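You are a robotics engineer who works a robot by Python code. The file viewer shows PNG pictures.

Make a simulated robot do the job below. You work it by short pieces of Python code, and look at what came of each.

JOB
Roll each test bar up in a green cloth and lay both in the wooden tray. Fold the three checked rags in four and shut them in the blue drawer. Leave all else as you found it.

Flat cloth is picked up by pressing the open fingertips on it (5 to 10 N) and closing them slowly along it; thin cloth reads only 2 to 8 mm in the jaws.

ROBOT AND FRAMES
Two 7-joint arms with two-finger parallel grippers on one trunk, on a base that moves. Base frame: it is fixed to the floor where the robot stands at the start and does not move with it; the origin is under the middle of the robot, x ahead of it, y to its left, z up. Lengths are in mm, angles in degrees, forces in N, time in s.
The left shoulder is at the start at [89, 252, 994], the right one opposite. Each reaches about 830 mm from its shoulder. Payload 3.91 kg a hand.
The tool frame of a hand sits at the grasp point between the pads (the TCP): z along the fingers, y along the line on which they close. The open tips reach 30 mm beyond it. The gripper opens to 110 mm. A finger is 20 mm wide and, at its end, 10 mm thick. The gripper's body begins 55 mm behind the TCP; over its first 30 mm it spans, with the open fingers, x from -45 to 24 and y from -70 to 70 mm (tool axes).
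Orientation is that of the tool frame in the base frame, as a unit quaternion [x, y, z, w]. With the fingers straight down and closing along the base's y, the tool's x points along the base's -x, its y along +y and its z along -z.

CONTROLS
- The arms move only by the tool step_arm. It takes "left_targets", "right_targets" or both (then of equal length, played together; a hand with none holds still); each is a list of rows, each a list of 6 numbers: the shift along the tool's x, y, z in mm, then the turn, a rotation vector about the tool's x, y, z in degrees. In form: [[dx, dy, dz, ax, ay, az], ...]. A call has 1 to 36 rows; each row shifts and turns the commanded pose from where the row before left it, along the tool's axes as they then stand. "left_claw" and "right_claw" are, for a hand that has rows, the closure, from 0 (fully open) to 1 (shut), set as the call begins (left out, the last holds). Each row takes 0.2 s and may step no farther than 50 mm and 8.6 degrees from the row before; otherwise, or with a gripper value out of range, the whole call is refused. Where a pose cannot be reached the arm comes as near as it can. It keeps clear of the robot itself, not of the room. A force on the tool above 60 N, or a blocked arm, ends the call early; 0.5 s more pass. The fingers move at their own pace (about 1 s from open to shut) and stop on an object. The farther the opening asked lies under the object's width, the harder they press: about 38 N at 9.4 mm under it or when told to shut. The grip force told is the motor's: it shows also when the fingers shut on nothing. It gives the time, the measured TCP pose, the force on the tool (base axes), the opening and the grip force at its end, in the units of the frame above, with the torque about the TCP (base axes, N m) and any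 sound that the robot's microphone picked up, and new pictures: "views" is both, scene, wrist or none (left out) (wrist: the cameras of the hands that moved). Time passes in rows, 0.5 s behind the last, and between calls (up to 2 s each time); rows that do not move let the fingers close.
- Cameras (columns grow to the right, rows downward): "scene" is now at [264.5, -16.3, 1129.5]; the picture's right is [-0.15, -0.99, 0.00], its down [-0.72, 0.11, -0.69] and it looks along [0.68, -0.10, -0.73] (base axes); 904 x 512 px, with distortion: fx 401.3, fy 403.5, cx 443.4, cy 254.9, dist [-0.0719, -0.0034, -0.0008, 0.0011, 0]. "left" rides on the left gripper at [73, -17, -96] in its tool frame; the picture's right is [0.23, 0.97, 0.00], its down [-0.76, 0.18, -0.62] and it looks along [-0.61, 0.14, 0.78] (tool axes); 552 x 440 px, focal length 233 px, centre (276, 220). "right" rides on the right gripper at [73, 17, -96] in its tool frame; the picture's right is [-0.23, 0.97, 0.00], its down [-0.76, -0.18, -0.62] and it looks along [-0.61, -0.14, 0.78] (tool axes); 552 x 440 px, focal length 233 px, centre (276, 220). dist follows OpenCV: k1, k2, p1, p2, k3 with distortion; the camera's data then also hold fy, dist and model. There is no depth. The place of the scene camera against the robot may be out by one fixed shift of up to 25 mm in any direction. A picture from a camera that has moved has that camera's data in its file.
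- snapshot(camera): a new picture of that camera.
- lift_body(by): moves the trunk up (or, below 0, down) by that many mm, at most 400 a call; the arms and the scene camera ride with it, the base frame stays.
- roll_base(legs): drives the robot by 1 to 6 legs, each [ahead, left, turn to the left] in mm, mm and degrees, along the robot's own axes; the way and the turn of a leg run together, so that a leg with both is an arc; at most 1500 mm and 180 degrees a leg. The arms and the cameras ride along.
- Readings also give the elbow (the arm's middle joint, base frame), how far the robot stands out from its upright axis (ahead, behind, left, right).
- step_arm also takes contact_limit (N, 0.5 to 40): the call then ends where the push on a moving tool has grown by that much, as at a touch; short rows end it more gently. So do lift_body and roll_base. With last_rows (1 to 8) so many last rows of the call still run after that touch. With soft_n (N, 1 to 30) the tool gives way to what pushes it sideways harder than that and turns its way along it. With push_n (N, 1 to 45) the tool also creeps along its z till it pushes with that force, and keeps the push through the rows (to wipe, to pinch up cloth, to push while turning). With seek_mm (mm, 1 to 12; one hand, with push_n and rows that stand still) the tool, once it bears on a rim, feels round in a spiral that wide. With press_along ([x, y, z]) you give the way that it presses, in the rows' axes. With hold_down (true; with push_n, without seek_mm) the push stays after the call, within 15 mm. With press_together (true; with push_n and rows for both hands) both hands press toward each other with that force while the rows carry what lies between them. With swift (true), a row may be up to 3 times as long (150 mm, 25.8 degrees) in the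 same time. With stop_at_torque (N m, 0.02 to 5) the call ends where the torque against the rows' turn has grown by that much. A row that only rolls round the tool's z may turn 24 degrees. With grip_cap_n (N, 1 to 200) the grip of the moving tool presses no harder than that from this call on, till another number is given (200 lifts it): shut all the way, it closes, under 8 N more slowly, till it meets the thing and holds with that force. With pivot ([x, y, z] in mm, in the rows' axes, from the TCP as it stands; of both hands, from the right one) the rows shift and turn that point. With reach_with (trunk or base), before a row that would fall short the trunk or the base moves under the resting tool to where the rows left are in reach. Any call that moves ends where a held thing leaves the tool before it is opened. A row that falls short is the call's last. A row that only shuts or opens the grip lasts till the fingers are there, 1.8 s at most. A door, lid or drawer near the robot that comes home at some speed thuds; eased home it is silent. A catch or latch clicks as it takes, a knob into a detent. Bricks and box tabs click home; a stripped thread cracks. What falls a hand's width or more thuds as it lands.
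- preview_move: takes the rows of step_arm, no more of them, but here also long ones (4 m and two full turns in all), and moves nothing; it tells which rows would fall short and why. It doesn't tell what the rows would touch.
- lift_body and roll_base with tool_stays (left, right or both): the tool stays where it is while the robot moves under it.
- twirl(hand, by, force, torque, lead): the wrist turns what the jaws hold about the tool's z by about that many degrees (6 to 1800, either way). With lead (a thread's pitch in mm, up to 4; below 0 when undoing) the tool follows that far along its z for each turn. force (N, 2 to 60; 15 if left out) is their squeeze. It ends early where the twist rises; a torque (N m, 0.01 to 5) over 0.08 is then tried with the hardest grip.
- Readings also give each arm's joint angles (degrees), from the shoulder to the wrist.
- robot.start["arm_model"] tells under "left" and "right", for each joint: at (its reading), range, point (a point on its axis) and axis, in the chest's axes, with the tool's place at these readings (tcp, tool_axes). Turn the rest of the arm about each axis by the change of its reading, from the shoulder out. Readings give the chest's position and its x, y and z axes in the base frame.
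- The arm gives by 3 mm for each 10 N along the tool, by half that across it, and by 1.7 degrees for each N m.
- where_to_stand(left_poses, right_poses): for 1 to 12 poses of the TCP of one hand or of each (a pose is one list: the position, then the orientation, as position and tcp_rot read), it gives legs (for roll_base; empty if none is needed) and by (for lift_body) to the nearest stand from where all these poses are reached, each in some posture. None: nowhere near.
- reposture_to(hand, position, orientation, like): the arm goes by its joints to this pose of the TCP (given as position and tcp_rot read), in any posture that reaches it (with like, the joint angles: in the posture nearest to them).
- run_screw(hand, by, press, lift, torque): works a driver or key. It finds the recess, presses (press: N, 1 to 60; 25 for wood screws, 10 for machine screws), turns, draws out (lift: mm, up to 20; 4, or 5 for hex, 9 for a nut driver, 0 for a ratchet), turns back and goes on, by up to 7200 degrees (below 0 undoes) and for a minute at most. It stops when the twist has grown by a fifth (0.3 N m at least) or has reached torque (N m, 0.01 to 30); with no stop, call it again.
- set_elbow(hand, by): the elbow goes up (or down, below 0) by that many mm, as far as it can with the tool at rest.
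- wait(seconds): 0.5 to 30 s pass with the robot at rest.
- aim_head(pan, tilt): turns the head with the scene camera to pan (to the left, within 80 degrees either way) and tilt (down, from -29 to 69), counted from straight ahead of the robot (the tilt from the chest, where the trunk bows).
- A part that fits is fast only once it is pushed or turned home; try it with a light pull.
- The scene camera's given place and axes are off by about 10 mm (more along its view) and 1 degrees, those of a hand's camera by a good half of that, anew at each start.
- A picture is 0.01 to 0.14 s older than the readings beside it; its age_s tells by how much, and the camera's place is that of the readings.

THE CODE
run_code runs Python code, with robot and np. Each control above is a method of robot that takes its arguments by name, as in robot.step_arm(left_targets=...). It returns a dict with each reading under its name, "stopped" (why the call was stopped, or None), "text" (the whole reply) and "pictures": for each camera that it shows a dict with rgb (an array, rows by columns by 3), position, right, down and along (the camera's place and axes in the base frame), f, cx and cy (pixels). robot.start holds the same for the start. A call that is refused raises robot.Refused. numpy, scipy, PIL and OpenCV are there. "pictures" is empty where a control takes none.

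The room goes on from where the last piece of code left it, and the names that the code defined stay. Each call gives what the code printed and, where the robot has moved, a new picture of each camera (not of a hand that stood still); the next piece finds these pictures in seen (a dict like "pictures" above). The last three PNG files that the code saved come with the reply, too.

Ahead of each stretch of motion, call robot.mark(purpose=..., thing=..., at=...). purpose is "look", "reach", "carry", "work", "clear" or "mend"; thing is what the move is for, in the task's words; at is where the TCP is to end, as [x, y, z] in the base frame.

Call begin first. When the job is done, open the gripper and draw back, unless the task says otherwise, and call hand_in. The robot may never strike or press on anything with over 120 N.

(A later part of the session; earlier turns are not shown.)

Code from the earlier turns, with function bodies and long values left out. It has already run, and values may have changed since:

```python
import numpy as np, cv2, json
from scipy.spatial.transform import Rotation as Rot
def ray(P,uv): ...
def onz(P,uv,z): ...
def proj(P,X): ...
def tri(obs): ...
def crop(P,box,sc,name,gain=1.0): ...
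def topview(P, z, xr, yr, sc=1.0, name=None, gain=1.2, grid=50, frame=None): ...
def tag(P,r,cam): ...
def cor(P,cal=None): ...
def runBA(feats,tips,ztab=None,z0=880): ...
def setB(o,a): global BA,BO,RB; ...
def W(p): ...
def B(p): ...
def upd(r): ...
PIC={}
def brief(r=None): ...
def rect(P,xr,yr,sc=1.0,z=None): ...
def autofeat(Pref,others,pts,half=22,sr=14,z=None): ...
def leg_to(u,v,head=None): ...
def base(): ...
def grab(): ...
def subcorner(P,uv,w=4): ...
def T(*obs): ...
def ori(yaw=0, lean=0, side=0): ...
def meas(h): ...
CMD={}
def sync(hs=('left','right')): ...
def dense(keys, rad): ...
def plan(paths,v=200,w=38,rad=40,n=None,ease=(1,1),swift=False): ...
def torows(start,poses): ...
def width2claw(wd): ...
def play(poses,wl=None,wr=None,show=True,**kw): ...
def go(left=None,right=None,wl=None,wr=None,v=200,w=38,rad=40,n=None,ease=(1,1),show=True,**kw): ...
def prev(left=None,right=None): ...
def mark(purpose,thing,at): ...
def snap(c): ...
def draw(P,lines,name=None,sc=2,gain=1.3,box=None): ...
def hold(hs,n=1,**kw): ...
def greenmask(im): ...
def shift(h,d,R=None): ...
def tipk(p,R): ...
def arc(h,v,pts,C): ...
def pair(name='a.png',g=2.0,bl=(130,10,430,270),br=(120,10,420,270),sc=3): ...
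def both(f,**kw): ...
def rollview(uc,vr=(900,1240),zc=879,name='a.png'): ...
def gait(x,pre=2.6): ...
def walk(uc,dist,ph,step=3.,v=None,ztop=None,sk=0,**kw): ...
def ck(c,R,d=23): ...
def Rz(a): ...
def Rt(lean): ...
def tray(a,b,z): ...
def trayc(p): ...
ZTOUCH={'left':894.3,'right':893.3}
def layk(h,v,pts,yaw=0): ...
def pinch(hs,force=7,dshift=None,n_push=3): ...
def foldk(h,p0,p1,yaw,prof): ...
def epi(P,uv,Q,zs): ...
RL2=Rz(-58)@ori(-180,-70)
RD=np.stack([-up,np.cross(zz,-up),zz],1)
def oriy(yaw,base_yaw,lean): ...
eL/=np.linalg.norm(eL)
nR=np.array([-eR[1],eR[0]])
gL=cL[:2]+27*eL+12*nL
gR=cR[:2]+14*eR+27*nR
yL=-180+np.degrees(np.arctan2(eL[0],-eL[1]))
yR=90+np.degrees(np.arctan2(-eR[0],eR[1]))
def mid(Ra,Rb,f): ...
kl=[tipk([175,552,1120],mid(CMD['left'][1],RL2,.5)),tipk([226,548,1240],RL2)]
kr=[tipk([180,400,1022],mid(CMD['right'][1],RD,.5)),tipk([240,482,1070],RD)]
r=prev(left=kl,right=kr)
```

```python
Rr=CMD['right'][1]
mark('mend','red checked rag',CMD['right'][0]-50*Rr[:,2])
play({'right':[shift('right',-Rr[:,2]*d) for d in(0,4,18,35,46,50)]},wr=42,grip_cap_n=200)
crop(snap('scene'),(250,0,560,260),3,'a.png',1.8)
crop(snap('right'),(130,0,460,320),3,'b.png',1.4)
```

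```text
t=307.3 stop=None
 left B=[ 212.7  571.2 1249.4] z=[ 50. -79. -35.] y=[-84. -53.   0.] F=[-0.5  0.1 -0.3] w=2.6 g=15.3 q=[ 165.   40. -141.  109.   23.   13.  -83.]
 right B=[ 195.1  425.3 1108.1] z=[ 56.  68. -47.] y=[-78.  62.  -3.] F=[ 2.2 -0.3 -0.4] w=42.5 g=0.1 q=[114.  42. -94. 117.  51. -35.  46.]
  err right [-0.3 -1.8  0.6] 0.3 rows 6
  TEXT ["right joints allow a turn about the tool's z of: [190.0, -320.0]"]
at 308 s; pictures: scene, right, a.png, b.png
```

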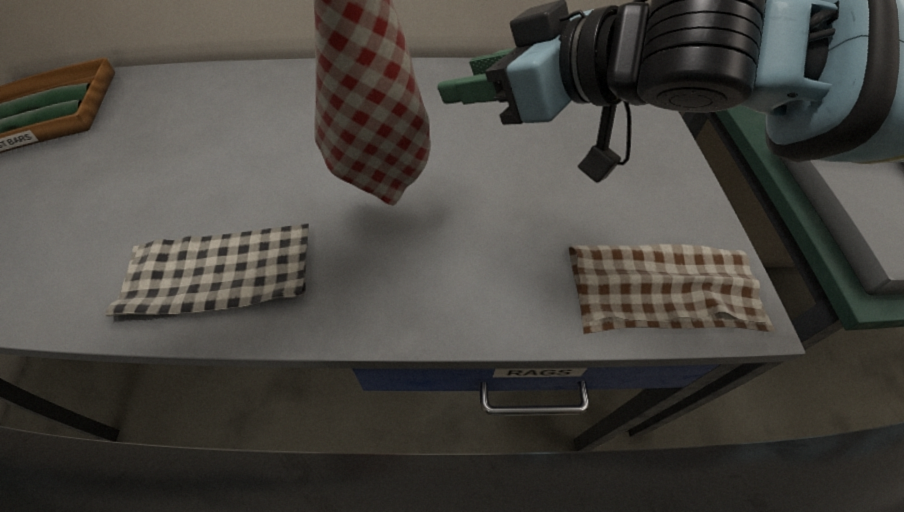

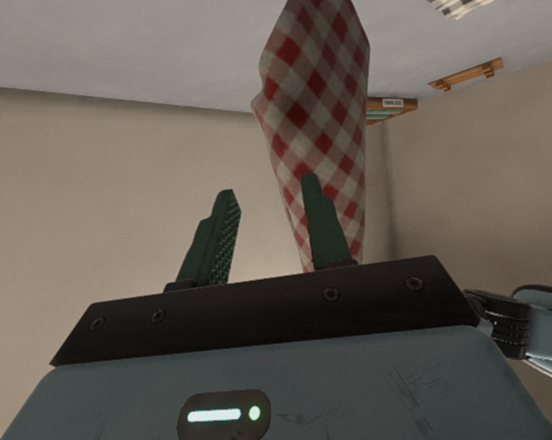

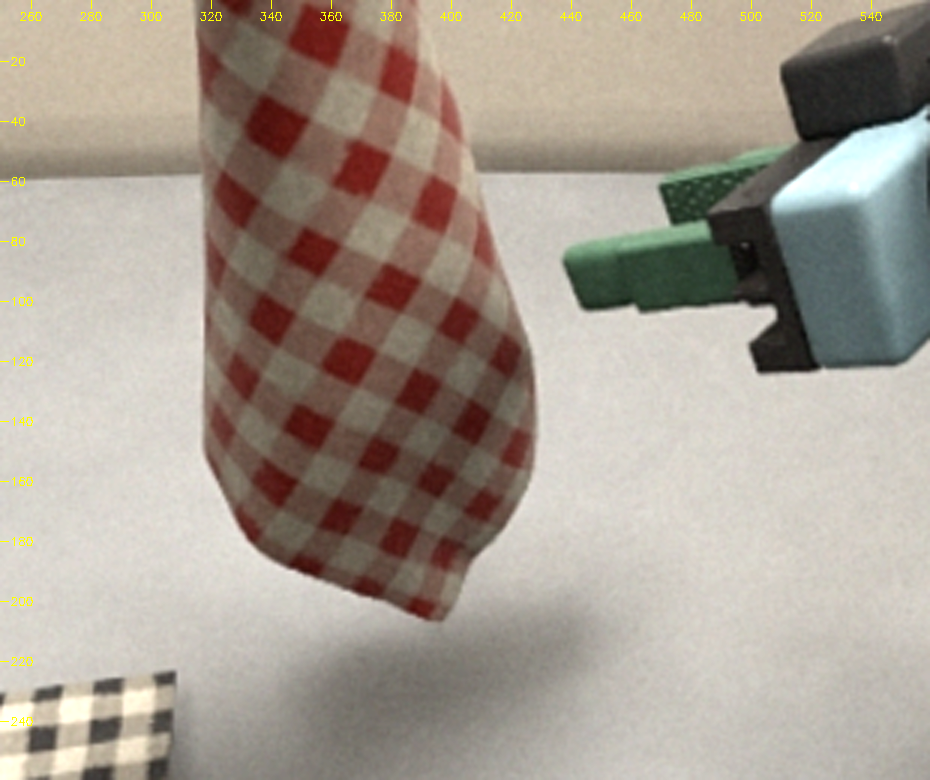

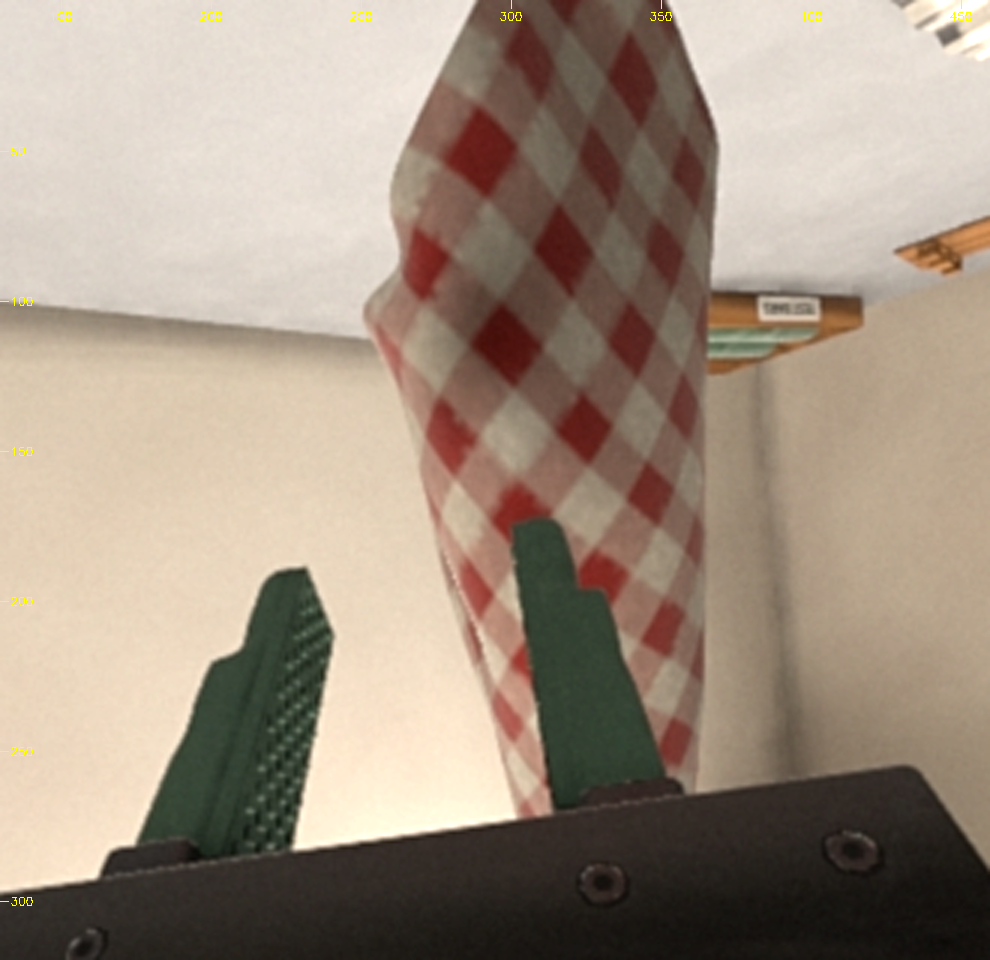

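```python
S=snap('scene');R_=snap('right')
crop(S,(280,0,480,230),4.5,'a.png',1.8)
crop(R_,(200,0,420,300),3.5,'b.png',1.6)
```

```text
at 310 s; pictures: a.png, b.png
```

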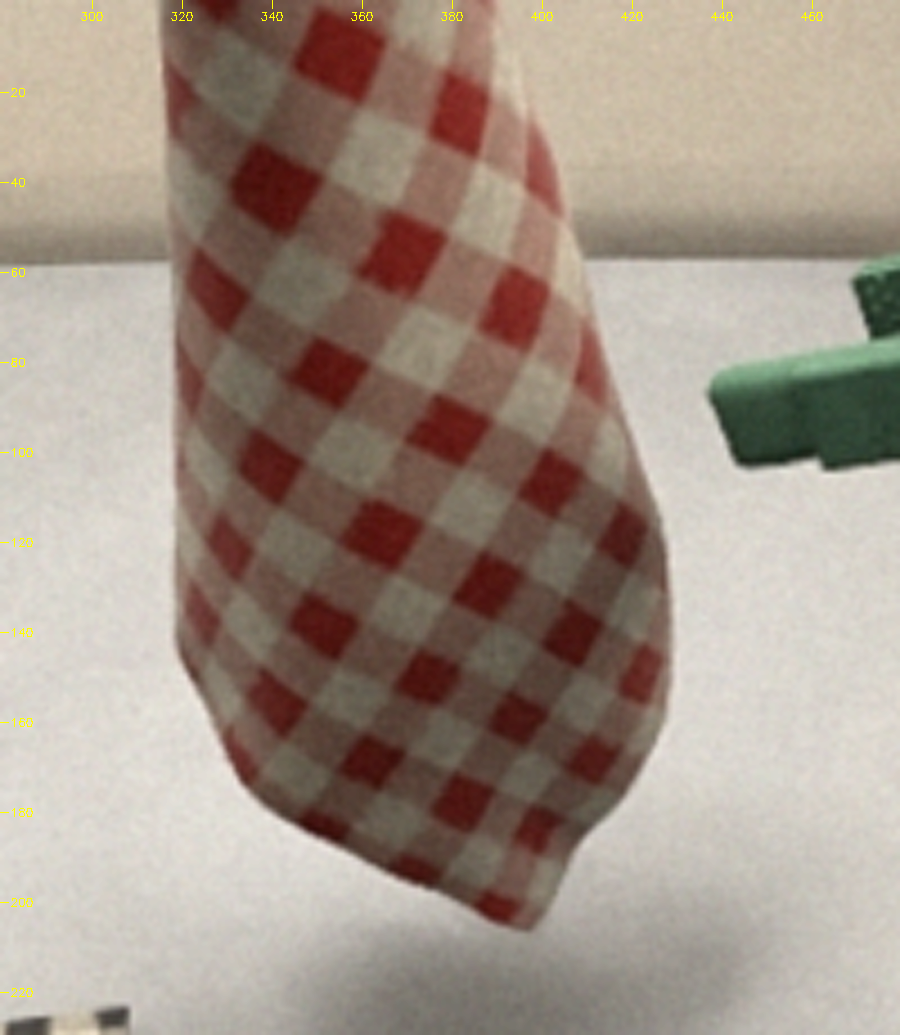

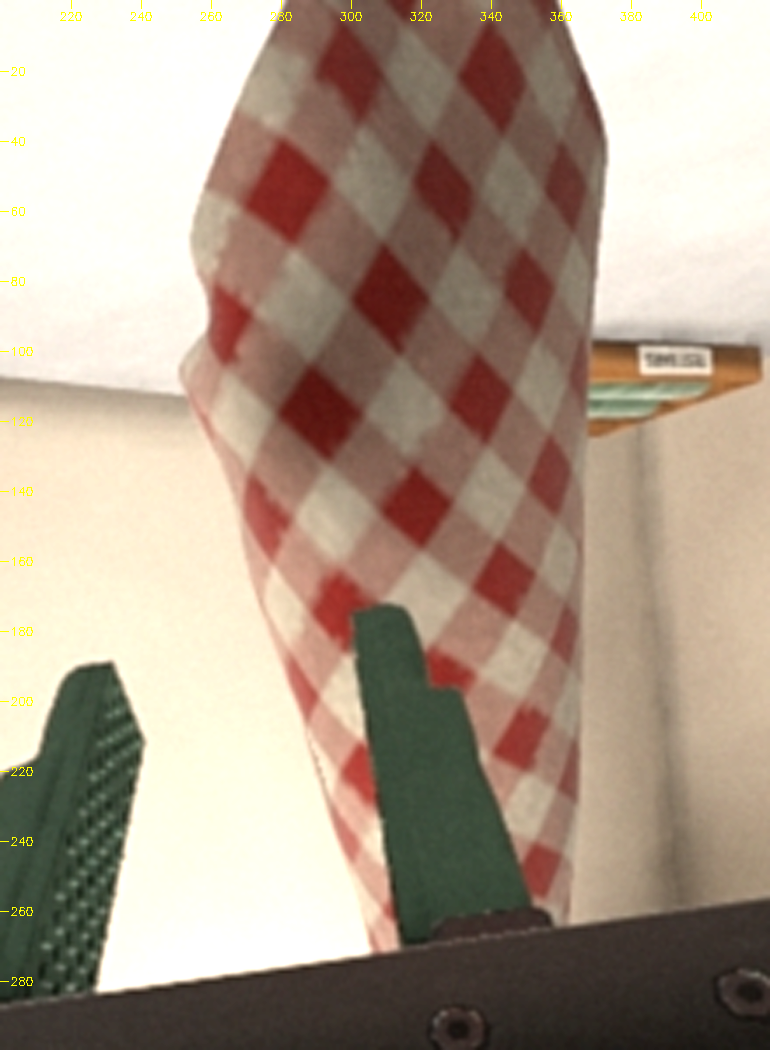

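```python
print('rc',B(cor(R_)['position']),'sc',B(cor(S)['position']))
for uv in[(251,106),(255,68),(290,218),(270,165)]:
    print(uv)
    for x in epi(R_,uv,S,[960,980,1000,1010,1020,1040,1060,1100,1140]): print('  ',x)
```

```text
rc [ 102.4  345.  1084.6] sc [-161.5  469.8 1318.3]
(251, 106)
   (960, array([411., 622., 960.]), array([343.,  88.]))
   (980, array([361., 577., 980.]), array([366.,  94.]))
   (1000, array([ 312.,  533., 1000.]), array([392., 102.]))
   (1010, array([ 287.,  511., 1010.]), array([408., 107.]))
   (1020, array([ 262.,  488., 1020.]), array([424., 112.]))
   (1040, array([ 213.,  444., 1040.]), array([462., 124.]))
   (1060, array([ 163.,  400., 1060.]), array([509., 138.]))
   (1100, array([  64.,  311., 1100.]), array([641., 181.]))
   (1140, array([ -35.,  222., 1140.]), array([847., 255.]))
(255, 68)
   (960, array([307., 545., 960.]), array([386., 129.]))
   (980, array([275., 513., 980.]), array([407., 132.]))
   (1000, array([ 242.,  481., 1000.]), array([431., 136.]))
   (1010, array([ 225.,  465., 1010.]), array([444., 138.]))
   (1020, array([ 209.,  448., 1020.]), array([458., 140.]))
   (1040, array([ 176.,  416., 1040.]), array([490., 146.]))
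   (1060, array([ 143.,  384., 1060.]), array([527., 152.]))
   (1100, array([  77.,  320., 1100.]), array([625., 169.]))
   (1140, array([  11.,  256., 1140.]), array([767., 197.]))
(290, 218)
   (960, array([-385., -175.,  960.]), array([-10000., -10000.]))
   (980, array([-307.,  -91.,  980.]), array([-10000., -10000.]))
   (1000, array([-229.,   -8., 1000.]), array([-10000., -10000.]))
   (1010, array([-190.,   34., 1010.]), array([-10000., -10000.]))
   (1020, array([-150.,   76., 1020.]), array([923., 457.]))
   (1040, array([ -72.,  159., 1040.]), array([838., 369.]))
   (1060, array([   6.,  242., 1060.]), array([722., 271.]))
   (1100, array([ 163.,  409., 1100.]), array([505., 104.]))
   (1140, array([ 319.,  576., 1140.]), array([343., -12.]))
(270, 165)
   (960, array([1567., 1761.,  960.]), array([ 97., -70.]))
   (980, array([1332., 1534.,  980.]), array([114., -65.]))
   (1000, array([1097., 1307., 1000.]), array([137., -56.]))
   (1010, array([ 979., 1193., 1010.]), array([153., -49.]))
   (1020, array([ 862., 1079., 1020.]), array([172., -41.]))
   (1040, array([ 627.,  852., 1040.]), array([228., -16.]))
   (1060, array([ 392.,  625., 1060.]), array([326.,  30.]))
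   (1100, array([ -78.,  170., 1100.]), array([894., 345.]))
   (1140, array([-549., -284., 1140.]), array([-10000., -10000.]))
at 310 s; pictures: none, as the robot has not moved
```

```python
def RLh(hd,l): return Rz(hd)@ori(-180,l)
kl=[tipk([190,510,1238],RL2),tipk([95,385,1225],RLh(-55,-68)),tipk([105,398,1185],RLh(-52,-65)),tipk([150,455,1100],RLh(-48,-55)),tipk([210,528,1005],RLh(-40,-42)),tipk([255,585,935],RLh(-30,-30))]
kr=[tipk([190,330,1085],mid(RD,ori(90),.3)),tipk([180,215,1040],mid(RD,ori(90),.7)),tipk([185,200,1020],mid(RD,ori(90),.8)),tipk([190,200,1005],mid(RD,ori(90),.9)),tipk([205,215,995],ori(90)),tipk([220,240,985],ori(90))]
r=prev(left=kl,right=kr)
if 'every row' in r['text']:
    mark('mend','red checked rag',kl[-1][0])
    go(left=kl,right=kr,v=160,rad=40,wr=46)
    S=snap('scene');snap('right');snap('left')
    _=topview(cor(S),866,(0,420),(240,700),2.2,'t.png',grid=20,frame=W,gain=1.6)
```

```text
every row is in reach
t=316.9 stop=None
 left B=[242.  593.5 960.2] z=[ 43. -24. -87.] y=[-50. -87.  -1.] F=[-1.   0.2 -0.2] w=2.6 g=14.8 q=[ 126.   32. -125.  100.   76.  -39. -134.]
 right B=[ 219.5  238.3 1015.7] z=[   0.   -0. -100.] y=[-100.    0.   -0.] F=[-0.  -0.2  0.5] w=45.5 g=0.1 q=[ 125.   36. -111.   87.  102.  -79.  -42.]
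  err left [-0.   1.  -0.8] 0.7 rows 22
  err right [-0.5 -1.7  0.7] 0.2 rows 22
  TEXT ["left joints allow a turn about the tool's z of: [40.0, -320.0]", "right joints allow a turn about the tool's z of: [220.0, -130.0]"]
at 317 s; pictures: scene, right, left, t.png
```

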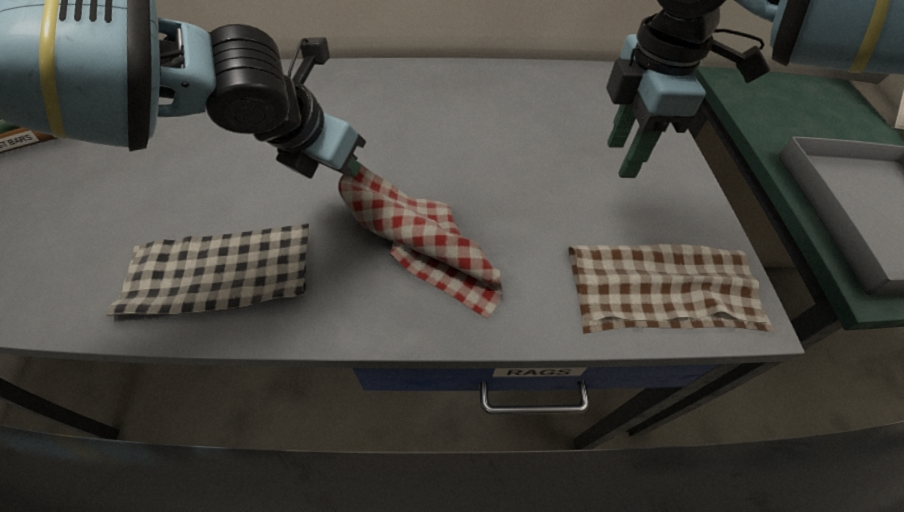

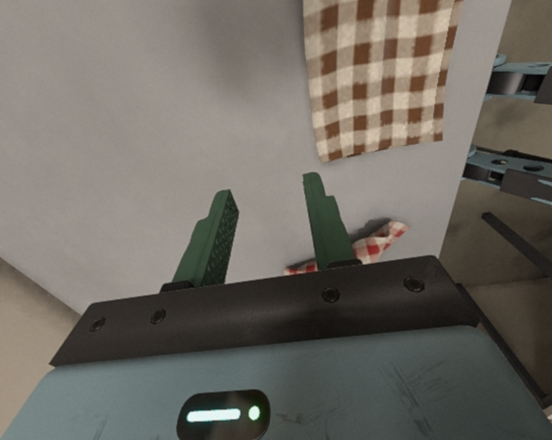

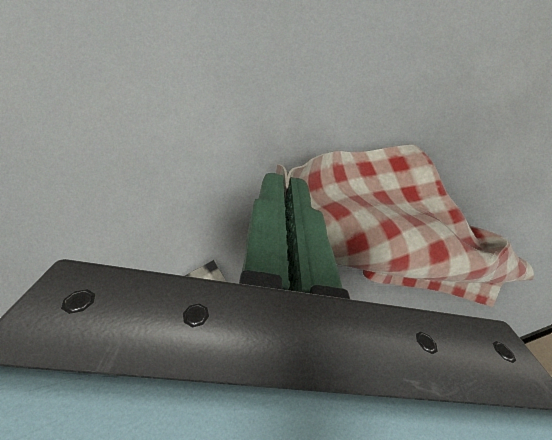

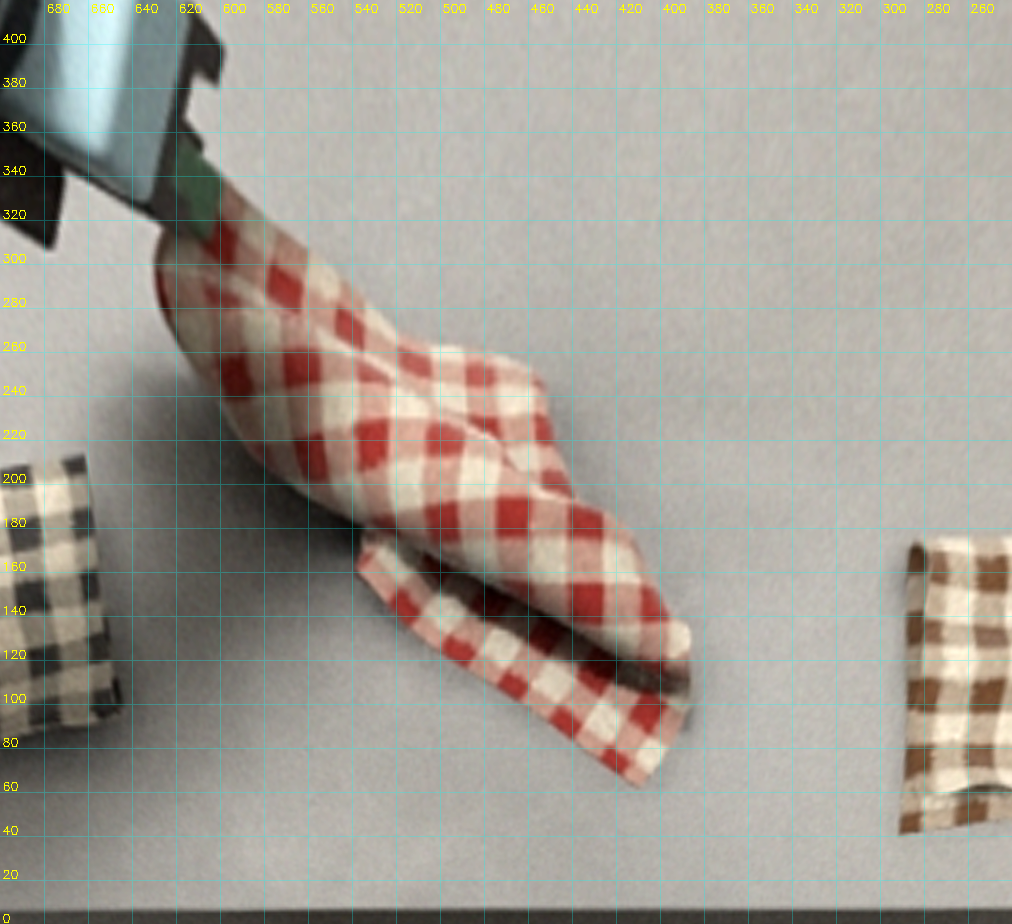

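```python
kl=[tipk([190,622,950],RLh(-5,-22)),tipk([110,650,955],RLh(20,-12)),tipk([45,668,950],RLh(35,-5))]
r=prev(left=kl)
if 'every row' in r['text']:
    mark('mend','red checked rag',kl[-1][0])
    go(left=kl,v=130,rad=40)
    S=snap('scene');snap('right');snap('left')
    _=topview(cor(S),866,(0,420),(240,760),2.2,'t.png',grid=20,frame=W,gain=1.6)
```

```text
every row is in reach
t=320.1 stop=None
 left B=[ 43.  667.3 981.8] z=[   7.    6. -100.] y=[ 58. -82.  -1.] F=[-0.5  0.6 -0.5] w=2.6 g=14.8 q=[ 136.   45. -125.  131.   89.  -69.  -64.]
 right B=[ 219.5  238.2 1016.3] z=[   0.   -0. -100.] y=[-100.    0.   -0.] F=[0.  0.  0.4] w=45.5 g=0.1 q=[ 125.   36. -111.   87.  102.  -79.  -42.]
  err left [0.2 0.8 1.9] 0.6 rows 12
  TEXT ["left joints allow a turn about the tool's z of: [100.0, -230.0]"]
at 320 s; pictures: scene, left, t.png
```

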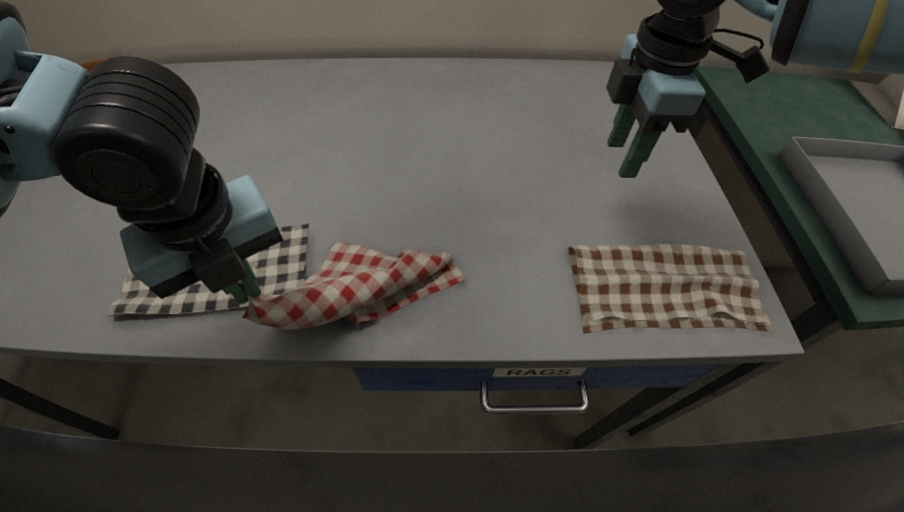

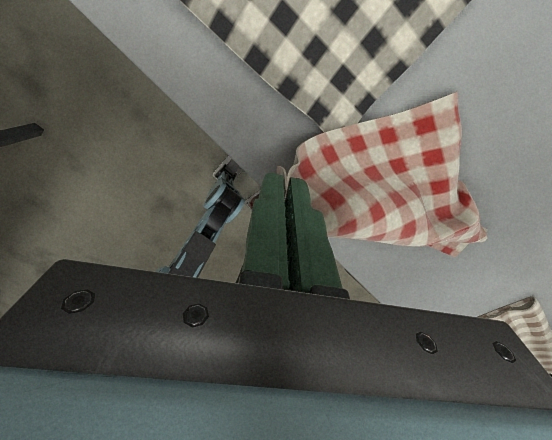

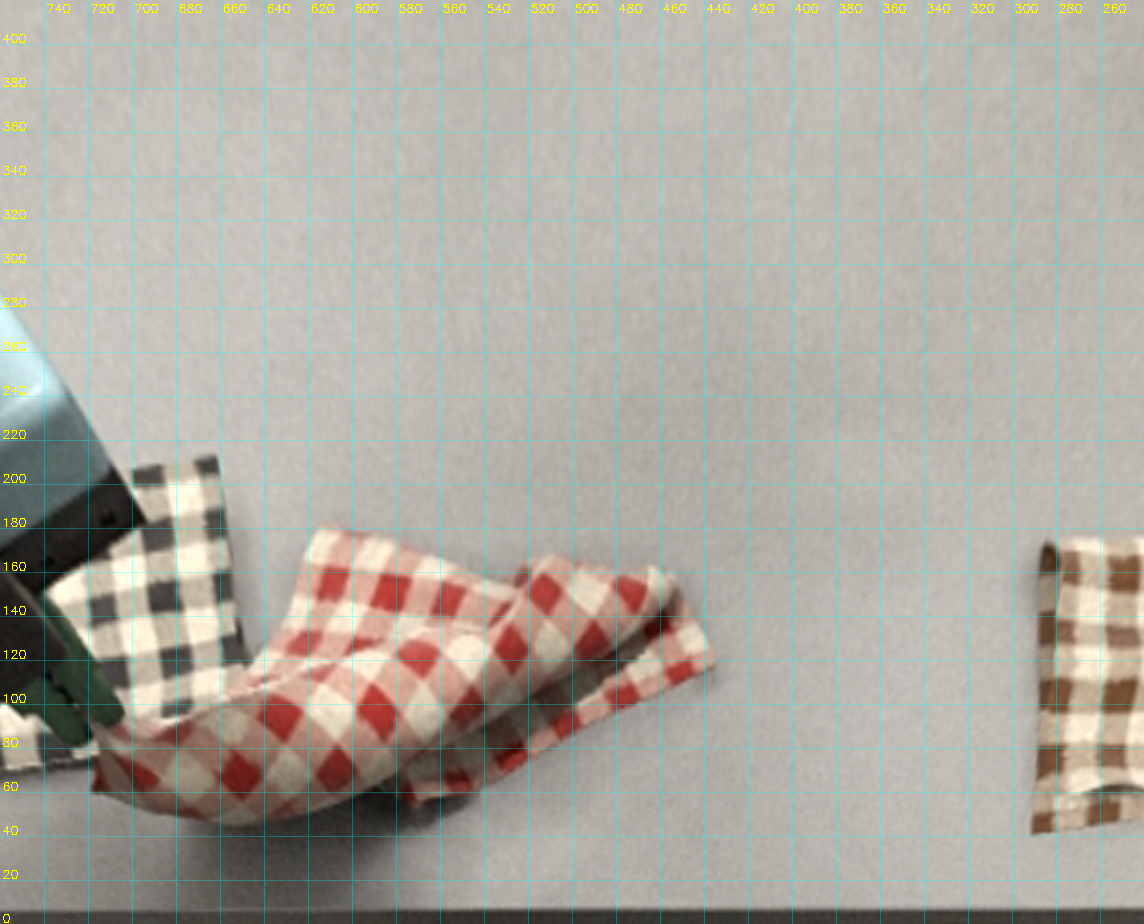

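```python
L=PIC['left']
crop(L,(380,60,520,280),4.5,'a.png',1.5)
crop(S,(290,220,420,310),7,'b.png',1.6)
print(T((L,(457,93)),(S,(337.5,241.5))))
for uv in[(457,93),(410,109),(459,150)]: print(B(onz(cor(L),uv,865)))
```

```text
(array([174.1, 610.7, 874.6]), [array([-0.8,  0.2]), array([ 0.1, -0.3])])
[179.2 605.4 865. ]
[145.9 619.7 865. ]
[164.6 557.1 865. ]
at 320 s; pictures: a.png, b.png
```

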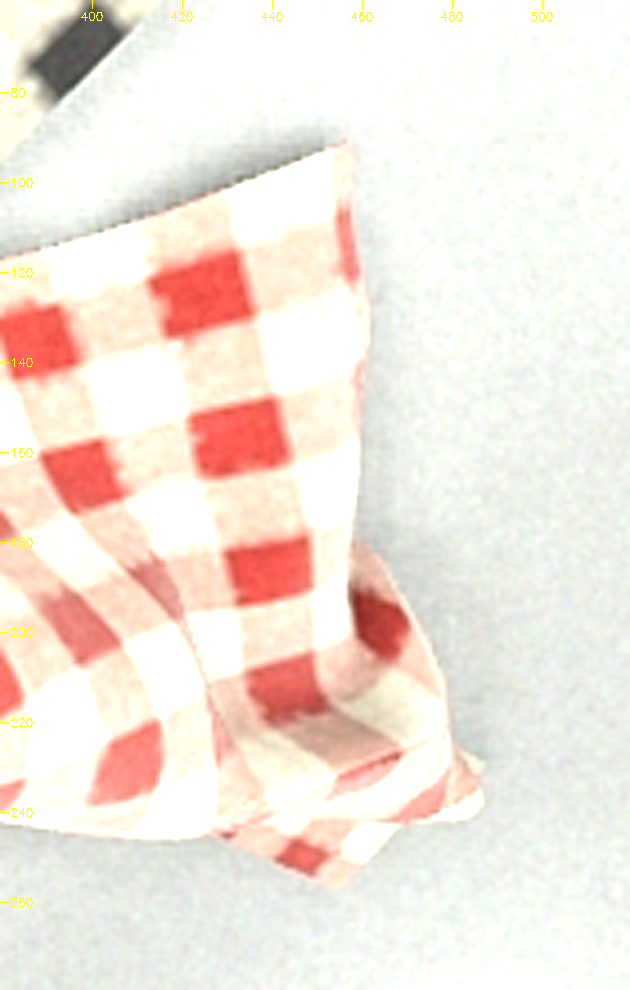

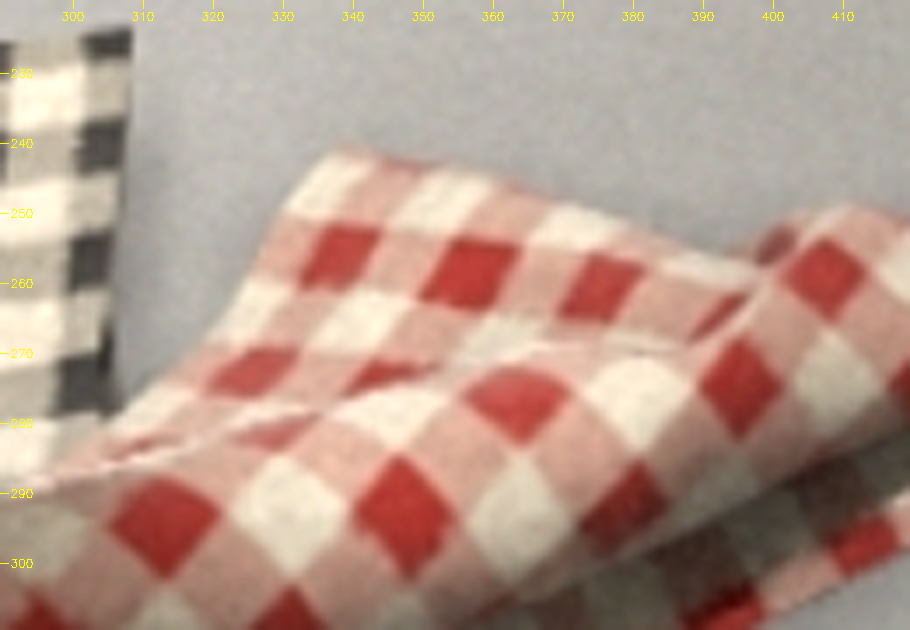

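```python
kl=[tipk([130,640,1010],ori(-130,-12)),tipk([255,590,1105],ori(-112,-25))]
r=prev(left=kl)
if 'every row' in r['text']:
    mark('mend','red checked rag',kl[-1][0])
    go(left=kl,v=150,rad=60)
    S=snap('scene');snap('right');L=snap('left')
    crop(S,(230,30,530,330),3.2,'a.png',1.7)
    crop(L,(100,0,460,300),3,'b.png',1.5)
```

```text
every row is in reach
t=322.8 stop=None
 left B=[ 243.6  589.3 1132. ] z=[ 42.   1. -91.] y=[ 84. -38.  38.] F=[-0.8  0.2 -0.4] w=2.6 g=15.8 q=[ 140.   28. -113.   95.   94.  -70.  -47.]
 right B=[ 219.9  238.2 1015.8] z=[   0.   -0. -100.] y=[-100.    0.   -0.] F=[-0.1 -0.   0.4] w=45.5 g=0.1 q=[ 125.   36. -111.   87.  102.  -79.  -42.]
  err left [ 1.2 -0.7 -0.2] 0.5 rows 11
  TEXT ["left joints allow a turn about the tool's z of: [120.0, -220.0]"]
at 323 s; pictures: scene, left, a.png, b.png
```

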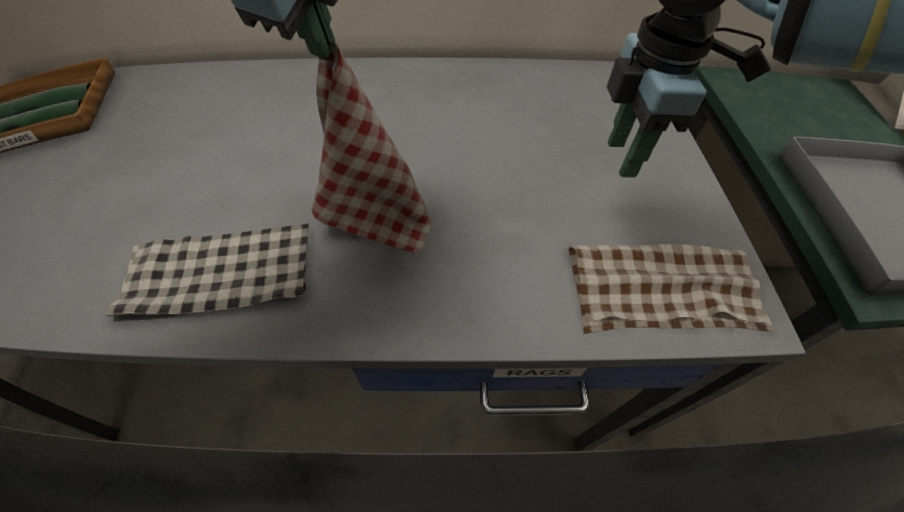

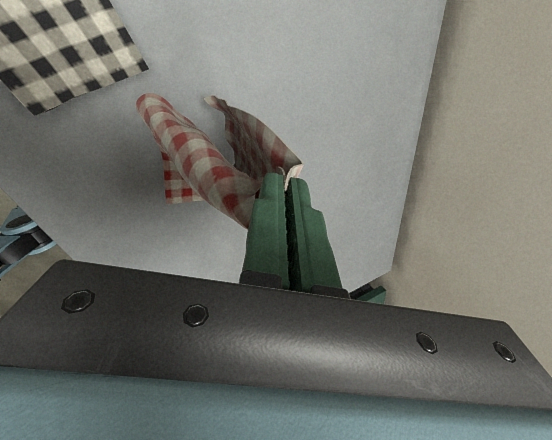

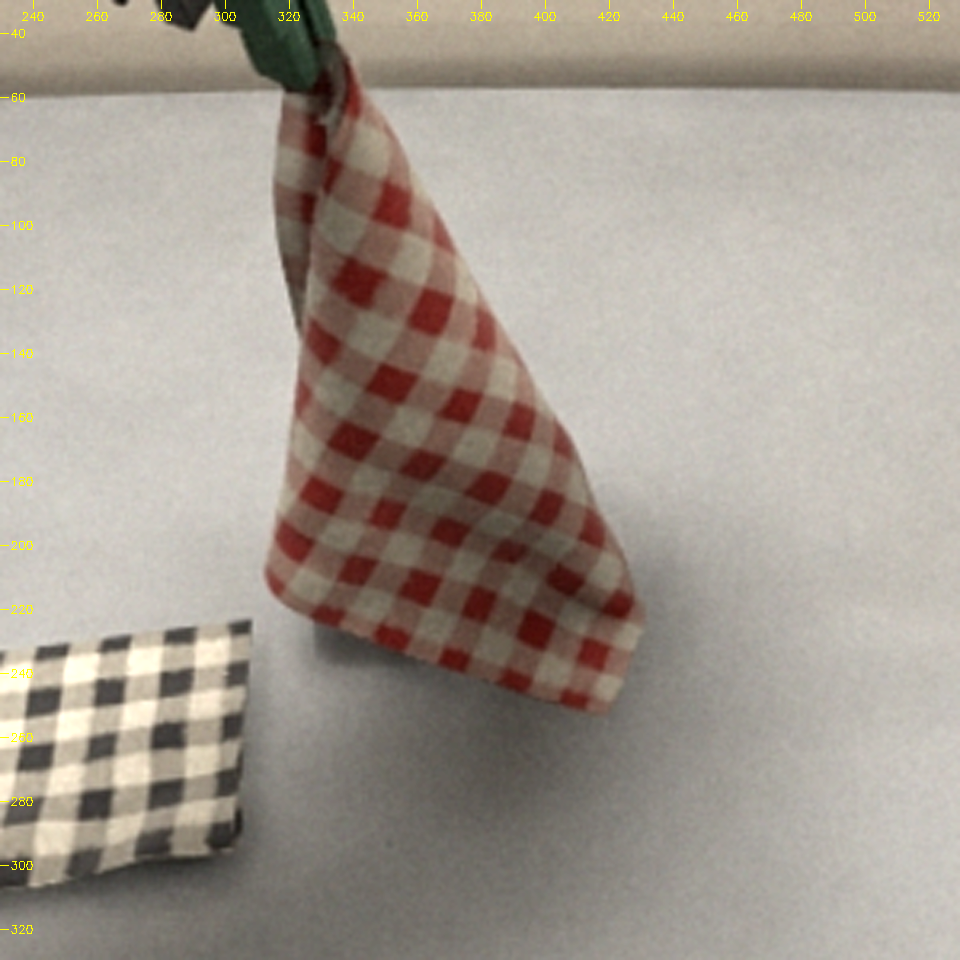

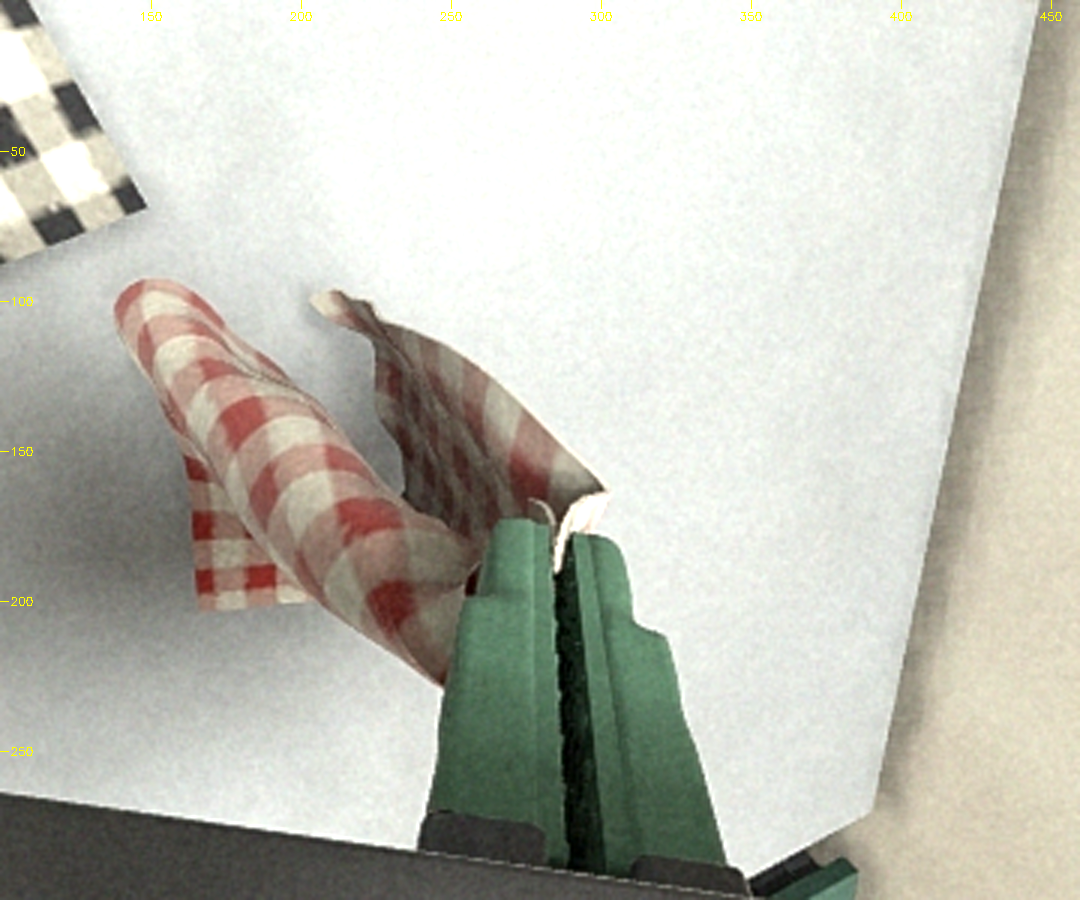

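```python
L=snap('left');tipL=meas('left')[0]+30*meas('left')[1][:,2];print(tipL)
crop(L,(120,70,320,220),5,'b.png',1.6)
for uv in[(204,99),(212,97),(224,104),(226,135),(235,165),(150,93),(166,203)]:
    print(uv,[(np.round(B(onz(cor(L),uv,z))),round(np.linalg.norm(B(onz(cor(L),uv,z))-tipL))) for z in(865,885,905,950)])
```

```text
[ 256.1  589.4 1104.7]
(204, 99) [(array([261., 612., 865.]), 241), (array([258., 615., 885.]), 221), (array([255., 617., 905.]), 202), (array([249., 623., 950.]), 159)]
(212, 97) [(array([272., 612., 865.]), 241), (array([268., 615., 885.]), 222), (array([265., 617., 905.]), 202), (array([257., 623., 950.]), 158)]
(224, 104) [(array([285., 600., 865.]), 242), (array([281., 604., 885.]), 222), (array([276., 607., 905.]), 202), (array([267., 615., 950.]), 157)]
(226, 135) [(array([276., 561., 865.]), 242), (array([272., 566., 885.]), 222), (array([268., 572., 905.]), 201), (array([260., 585., 950.]), 155)]
(235, 165) [(array([276., 513., 865.]), 252), (array([272., 521., 885.]), 231), (array([269., 530., 905.]), 209), (array([261., 549., 950.]), 160)]
(150, 93) [(array([202., 632., 865.]), 249), (array([202., 633., 885.]), 230), (array([203., 635., 905.]), 212), (array([204., 638., 950.]), 170)]
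(166, 203) [(array([158., 491., 865.]), 277), (array([161., 500., 885.]), 255), (array([164., 510., 905.]), 234), (array([171., 532., 950.]), 186)]
at 325 s; pictures: b.png
```

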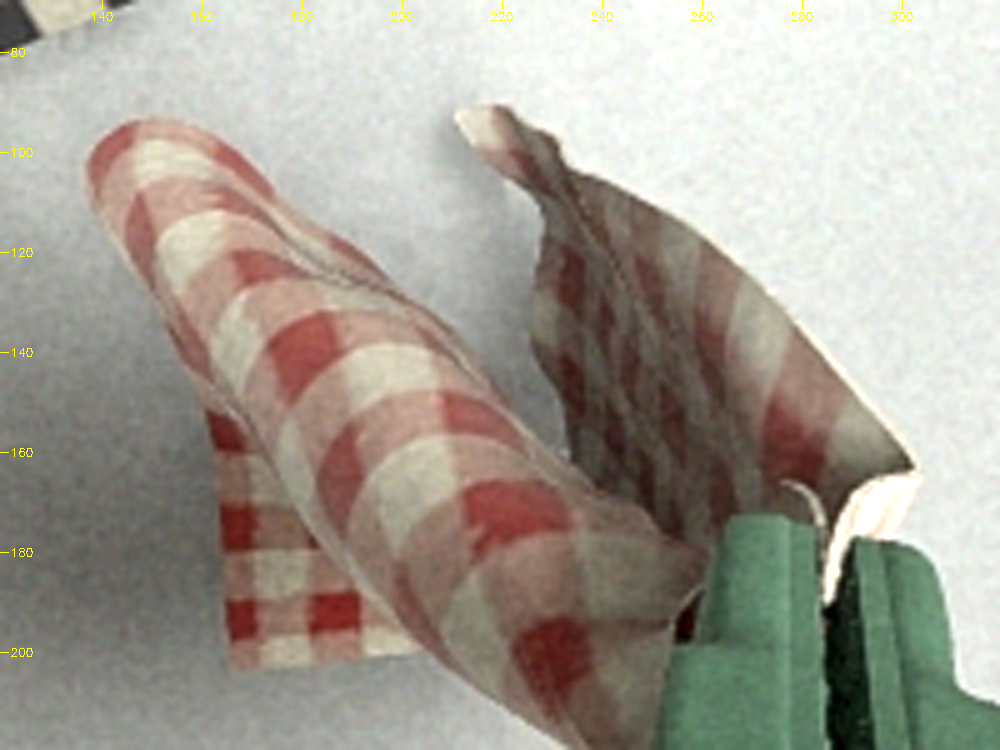

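```python
kl=[tipk([215,586,1082],ori(-112,-26)),tipk([150,580,1040],ori(-112,-28)),tipk([70,574,988],ori(-112,-28)),tipk([40,572,955],ori(-112,-28))]
r=prev(left=kl)
if 'every row' in r['text']:
    mark('mend','red checked rag',kl[-1][0])
    go(left=kl,v=130,rad=40)
    S=snap('scene');L=snap('left')
    _=topview(cor(S),866,(0,320),(340,760),2.6,'t.png',grid=20,frame=W,gain=1.6)
    crop(L,(200,0,552,300),3,'b.png',1.4)
```

```text
every row is in reach
t=327.8 stop=None
 left B=[ 26.2 572.1 982.5] z=[ 46.   1. -89.] y=[ 82. -38.  43.] F=[-0.8  0.2 -0.4] w=2.6 g=15.6 q=[ 134.   26. -123.  142.   60.  -73.   10.]
 right B=[ 220.1  238.  1015.7] z=[   0.   -0. -100.] y=[-100.    0.   -0.] F=[ 0.  -0.1  0.5] w=45.5 g=0.1 q=[ 125.   36. -111.   87.  102.  -79.  -42.]
  err left [0.3 0.1 1. ] 0.5 rows 12
  TEXT ["left joints allow a turn about the tool's z of: [210.0, -190.0]"]
at 328 s; pictures: scene, left, t.png, b.png
```

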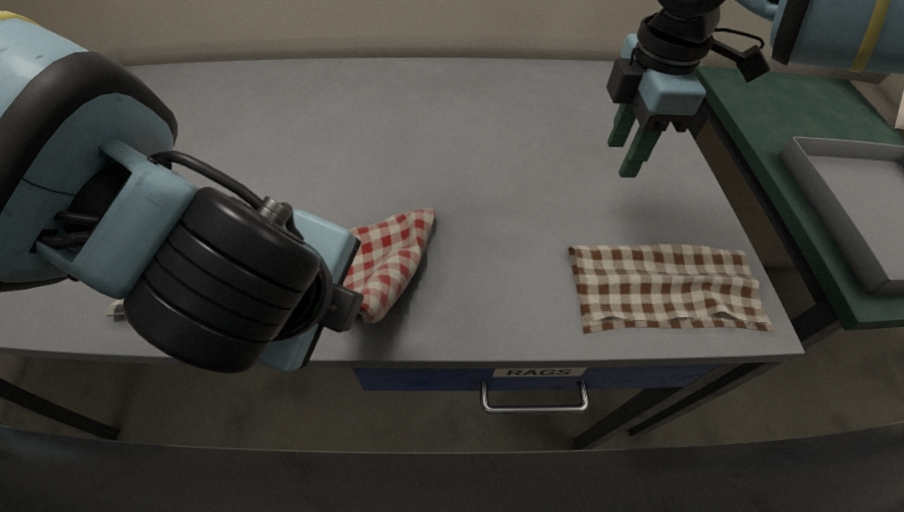

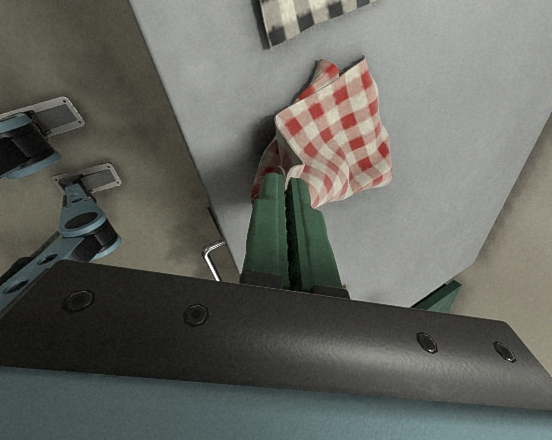

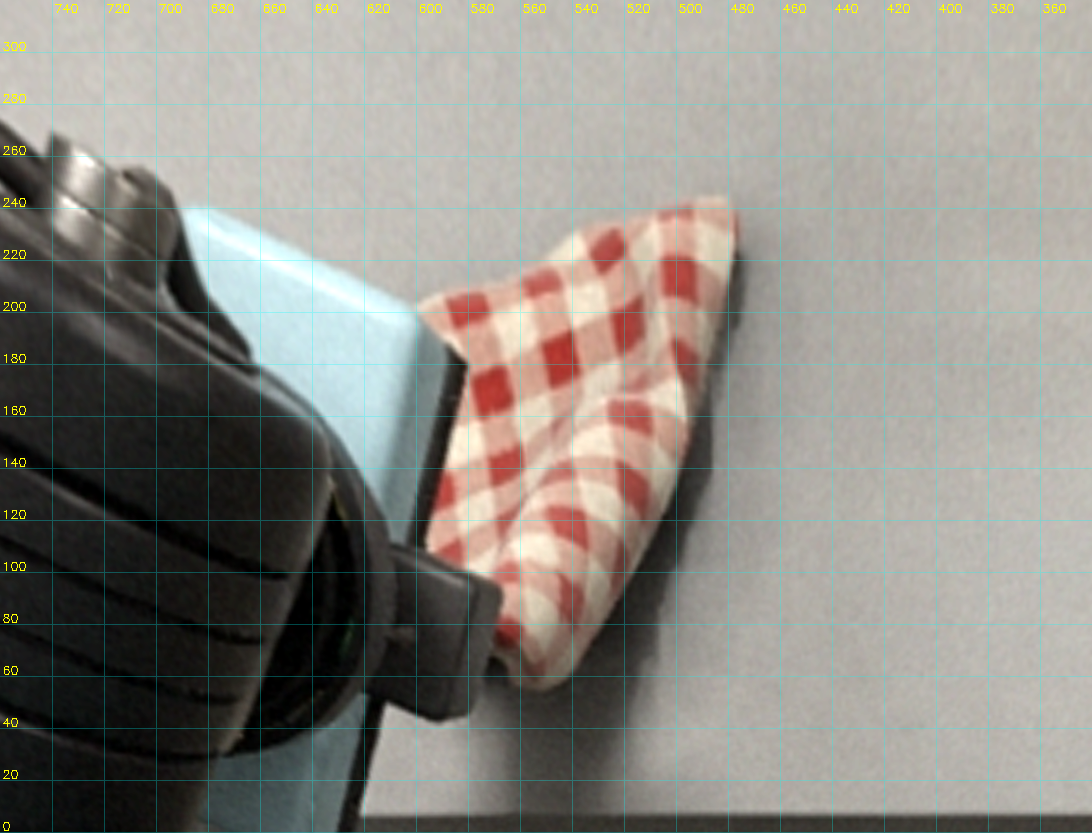

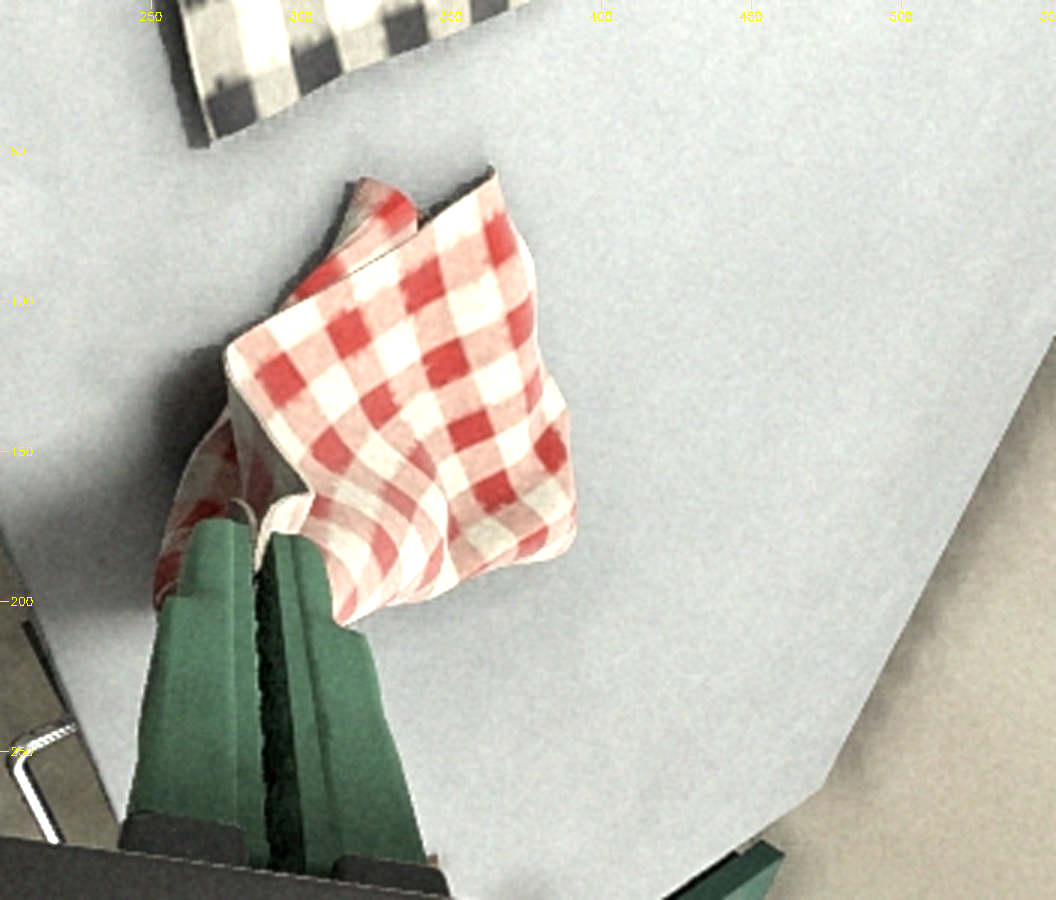

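```python
for uv in[(365,57),(340,73),(321,59),(378,90),(379,120)]: print(uv,B(onz(cor(L),uv,868)))
print(T((L,(365,57)),(S,(346,226))))
kr=[(np.array([215,420,1005.]),ori(135)),(np.array([195,560,960.]),ori(185))]
r=prev(right=kr)
if 'every row' in r['text']:
    mark('mend','red checked rag',kr[-1][0])
    go(right=kr,wr=46)
    R_=snap('right');crop(R_,(130,40,430,300),3.6,'b.png',1.5)
```

```text
(365, 57) [183.4 615.1 868. ]
(340, 73) [154.3 607.8 868. ]
(321, 59) [133.9 621.9 868. ]
(378, 90) [204.1 583.3 868. ]
(379, 120) [210.1 551.8 868. ]
(array([226.6, 611.6, 833.4]), [array([ 6.3, -3. ]), array([1.3, 4.1])])
every row is in reach
t=331.2 stop=None
 left B=[ 26.4 572.3 982.3] z=[ 46.   1. -89.] y=[ 82. -38.  43.] F=[-0.8  0.4 -0.3] w=2.6 g=15.9 q=[ 134.   26. -123.  142.   60.  -73.   10.]
 right B=[195.4 558.4 959.4] z=[  -0.   -1. -100.] y=[   9. -100.    1.] F=[0.  0.  0.5] w=45.5 g=0.1 q=[ 111.  -12. -102.   53.   98.  -81. -121.]
  err right [ 0.4 -1.6 -0.6] 0.4 rows 15
  TEXT ["right joints allow a turn about the tool's z of: [290.0, -50.0]"]
at 331 s; pictures: scene, right, b.png
```

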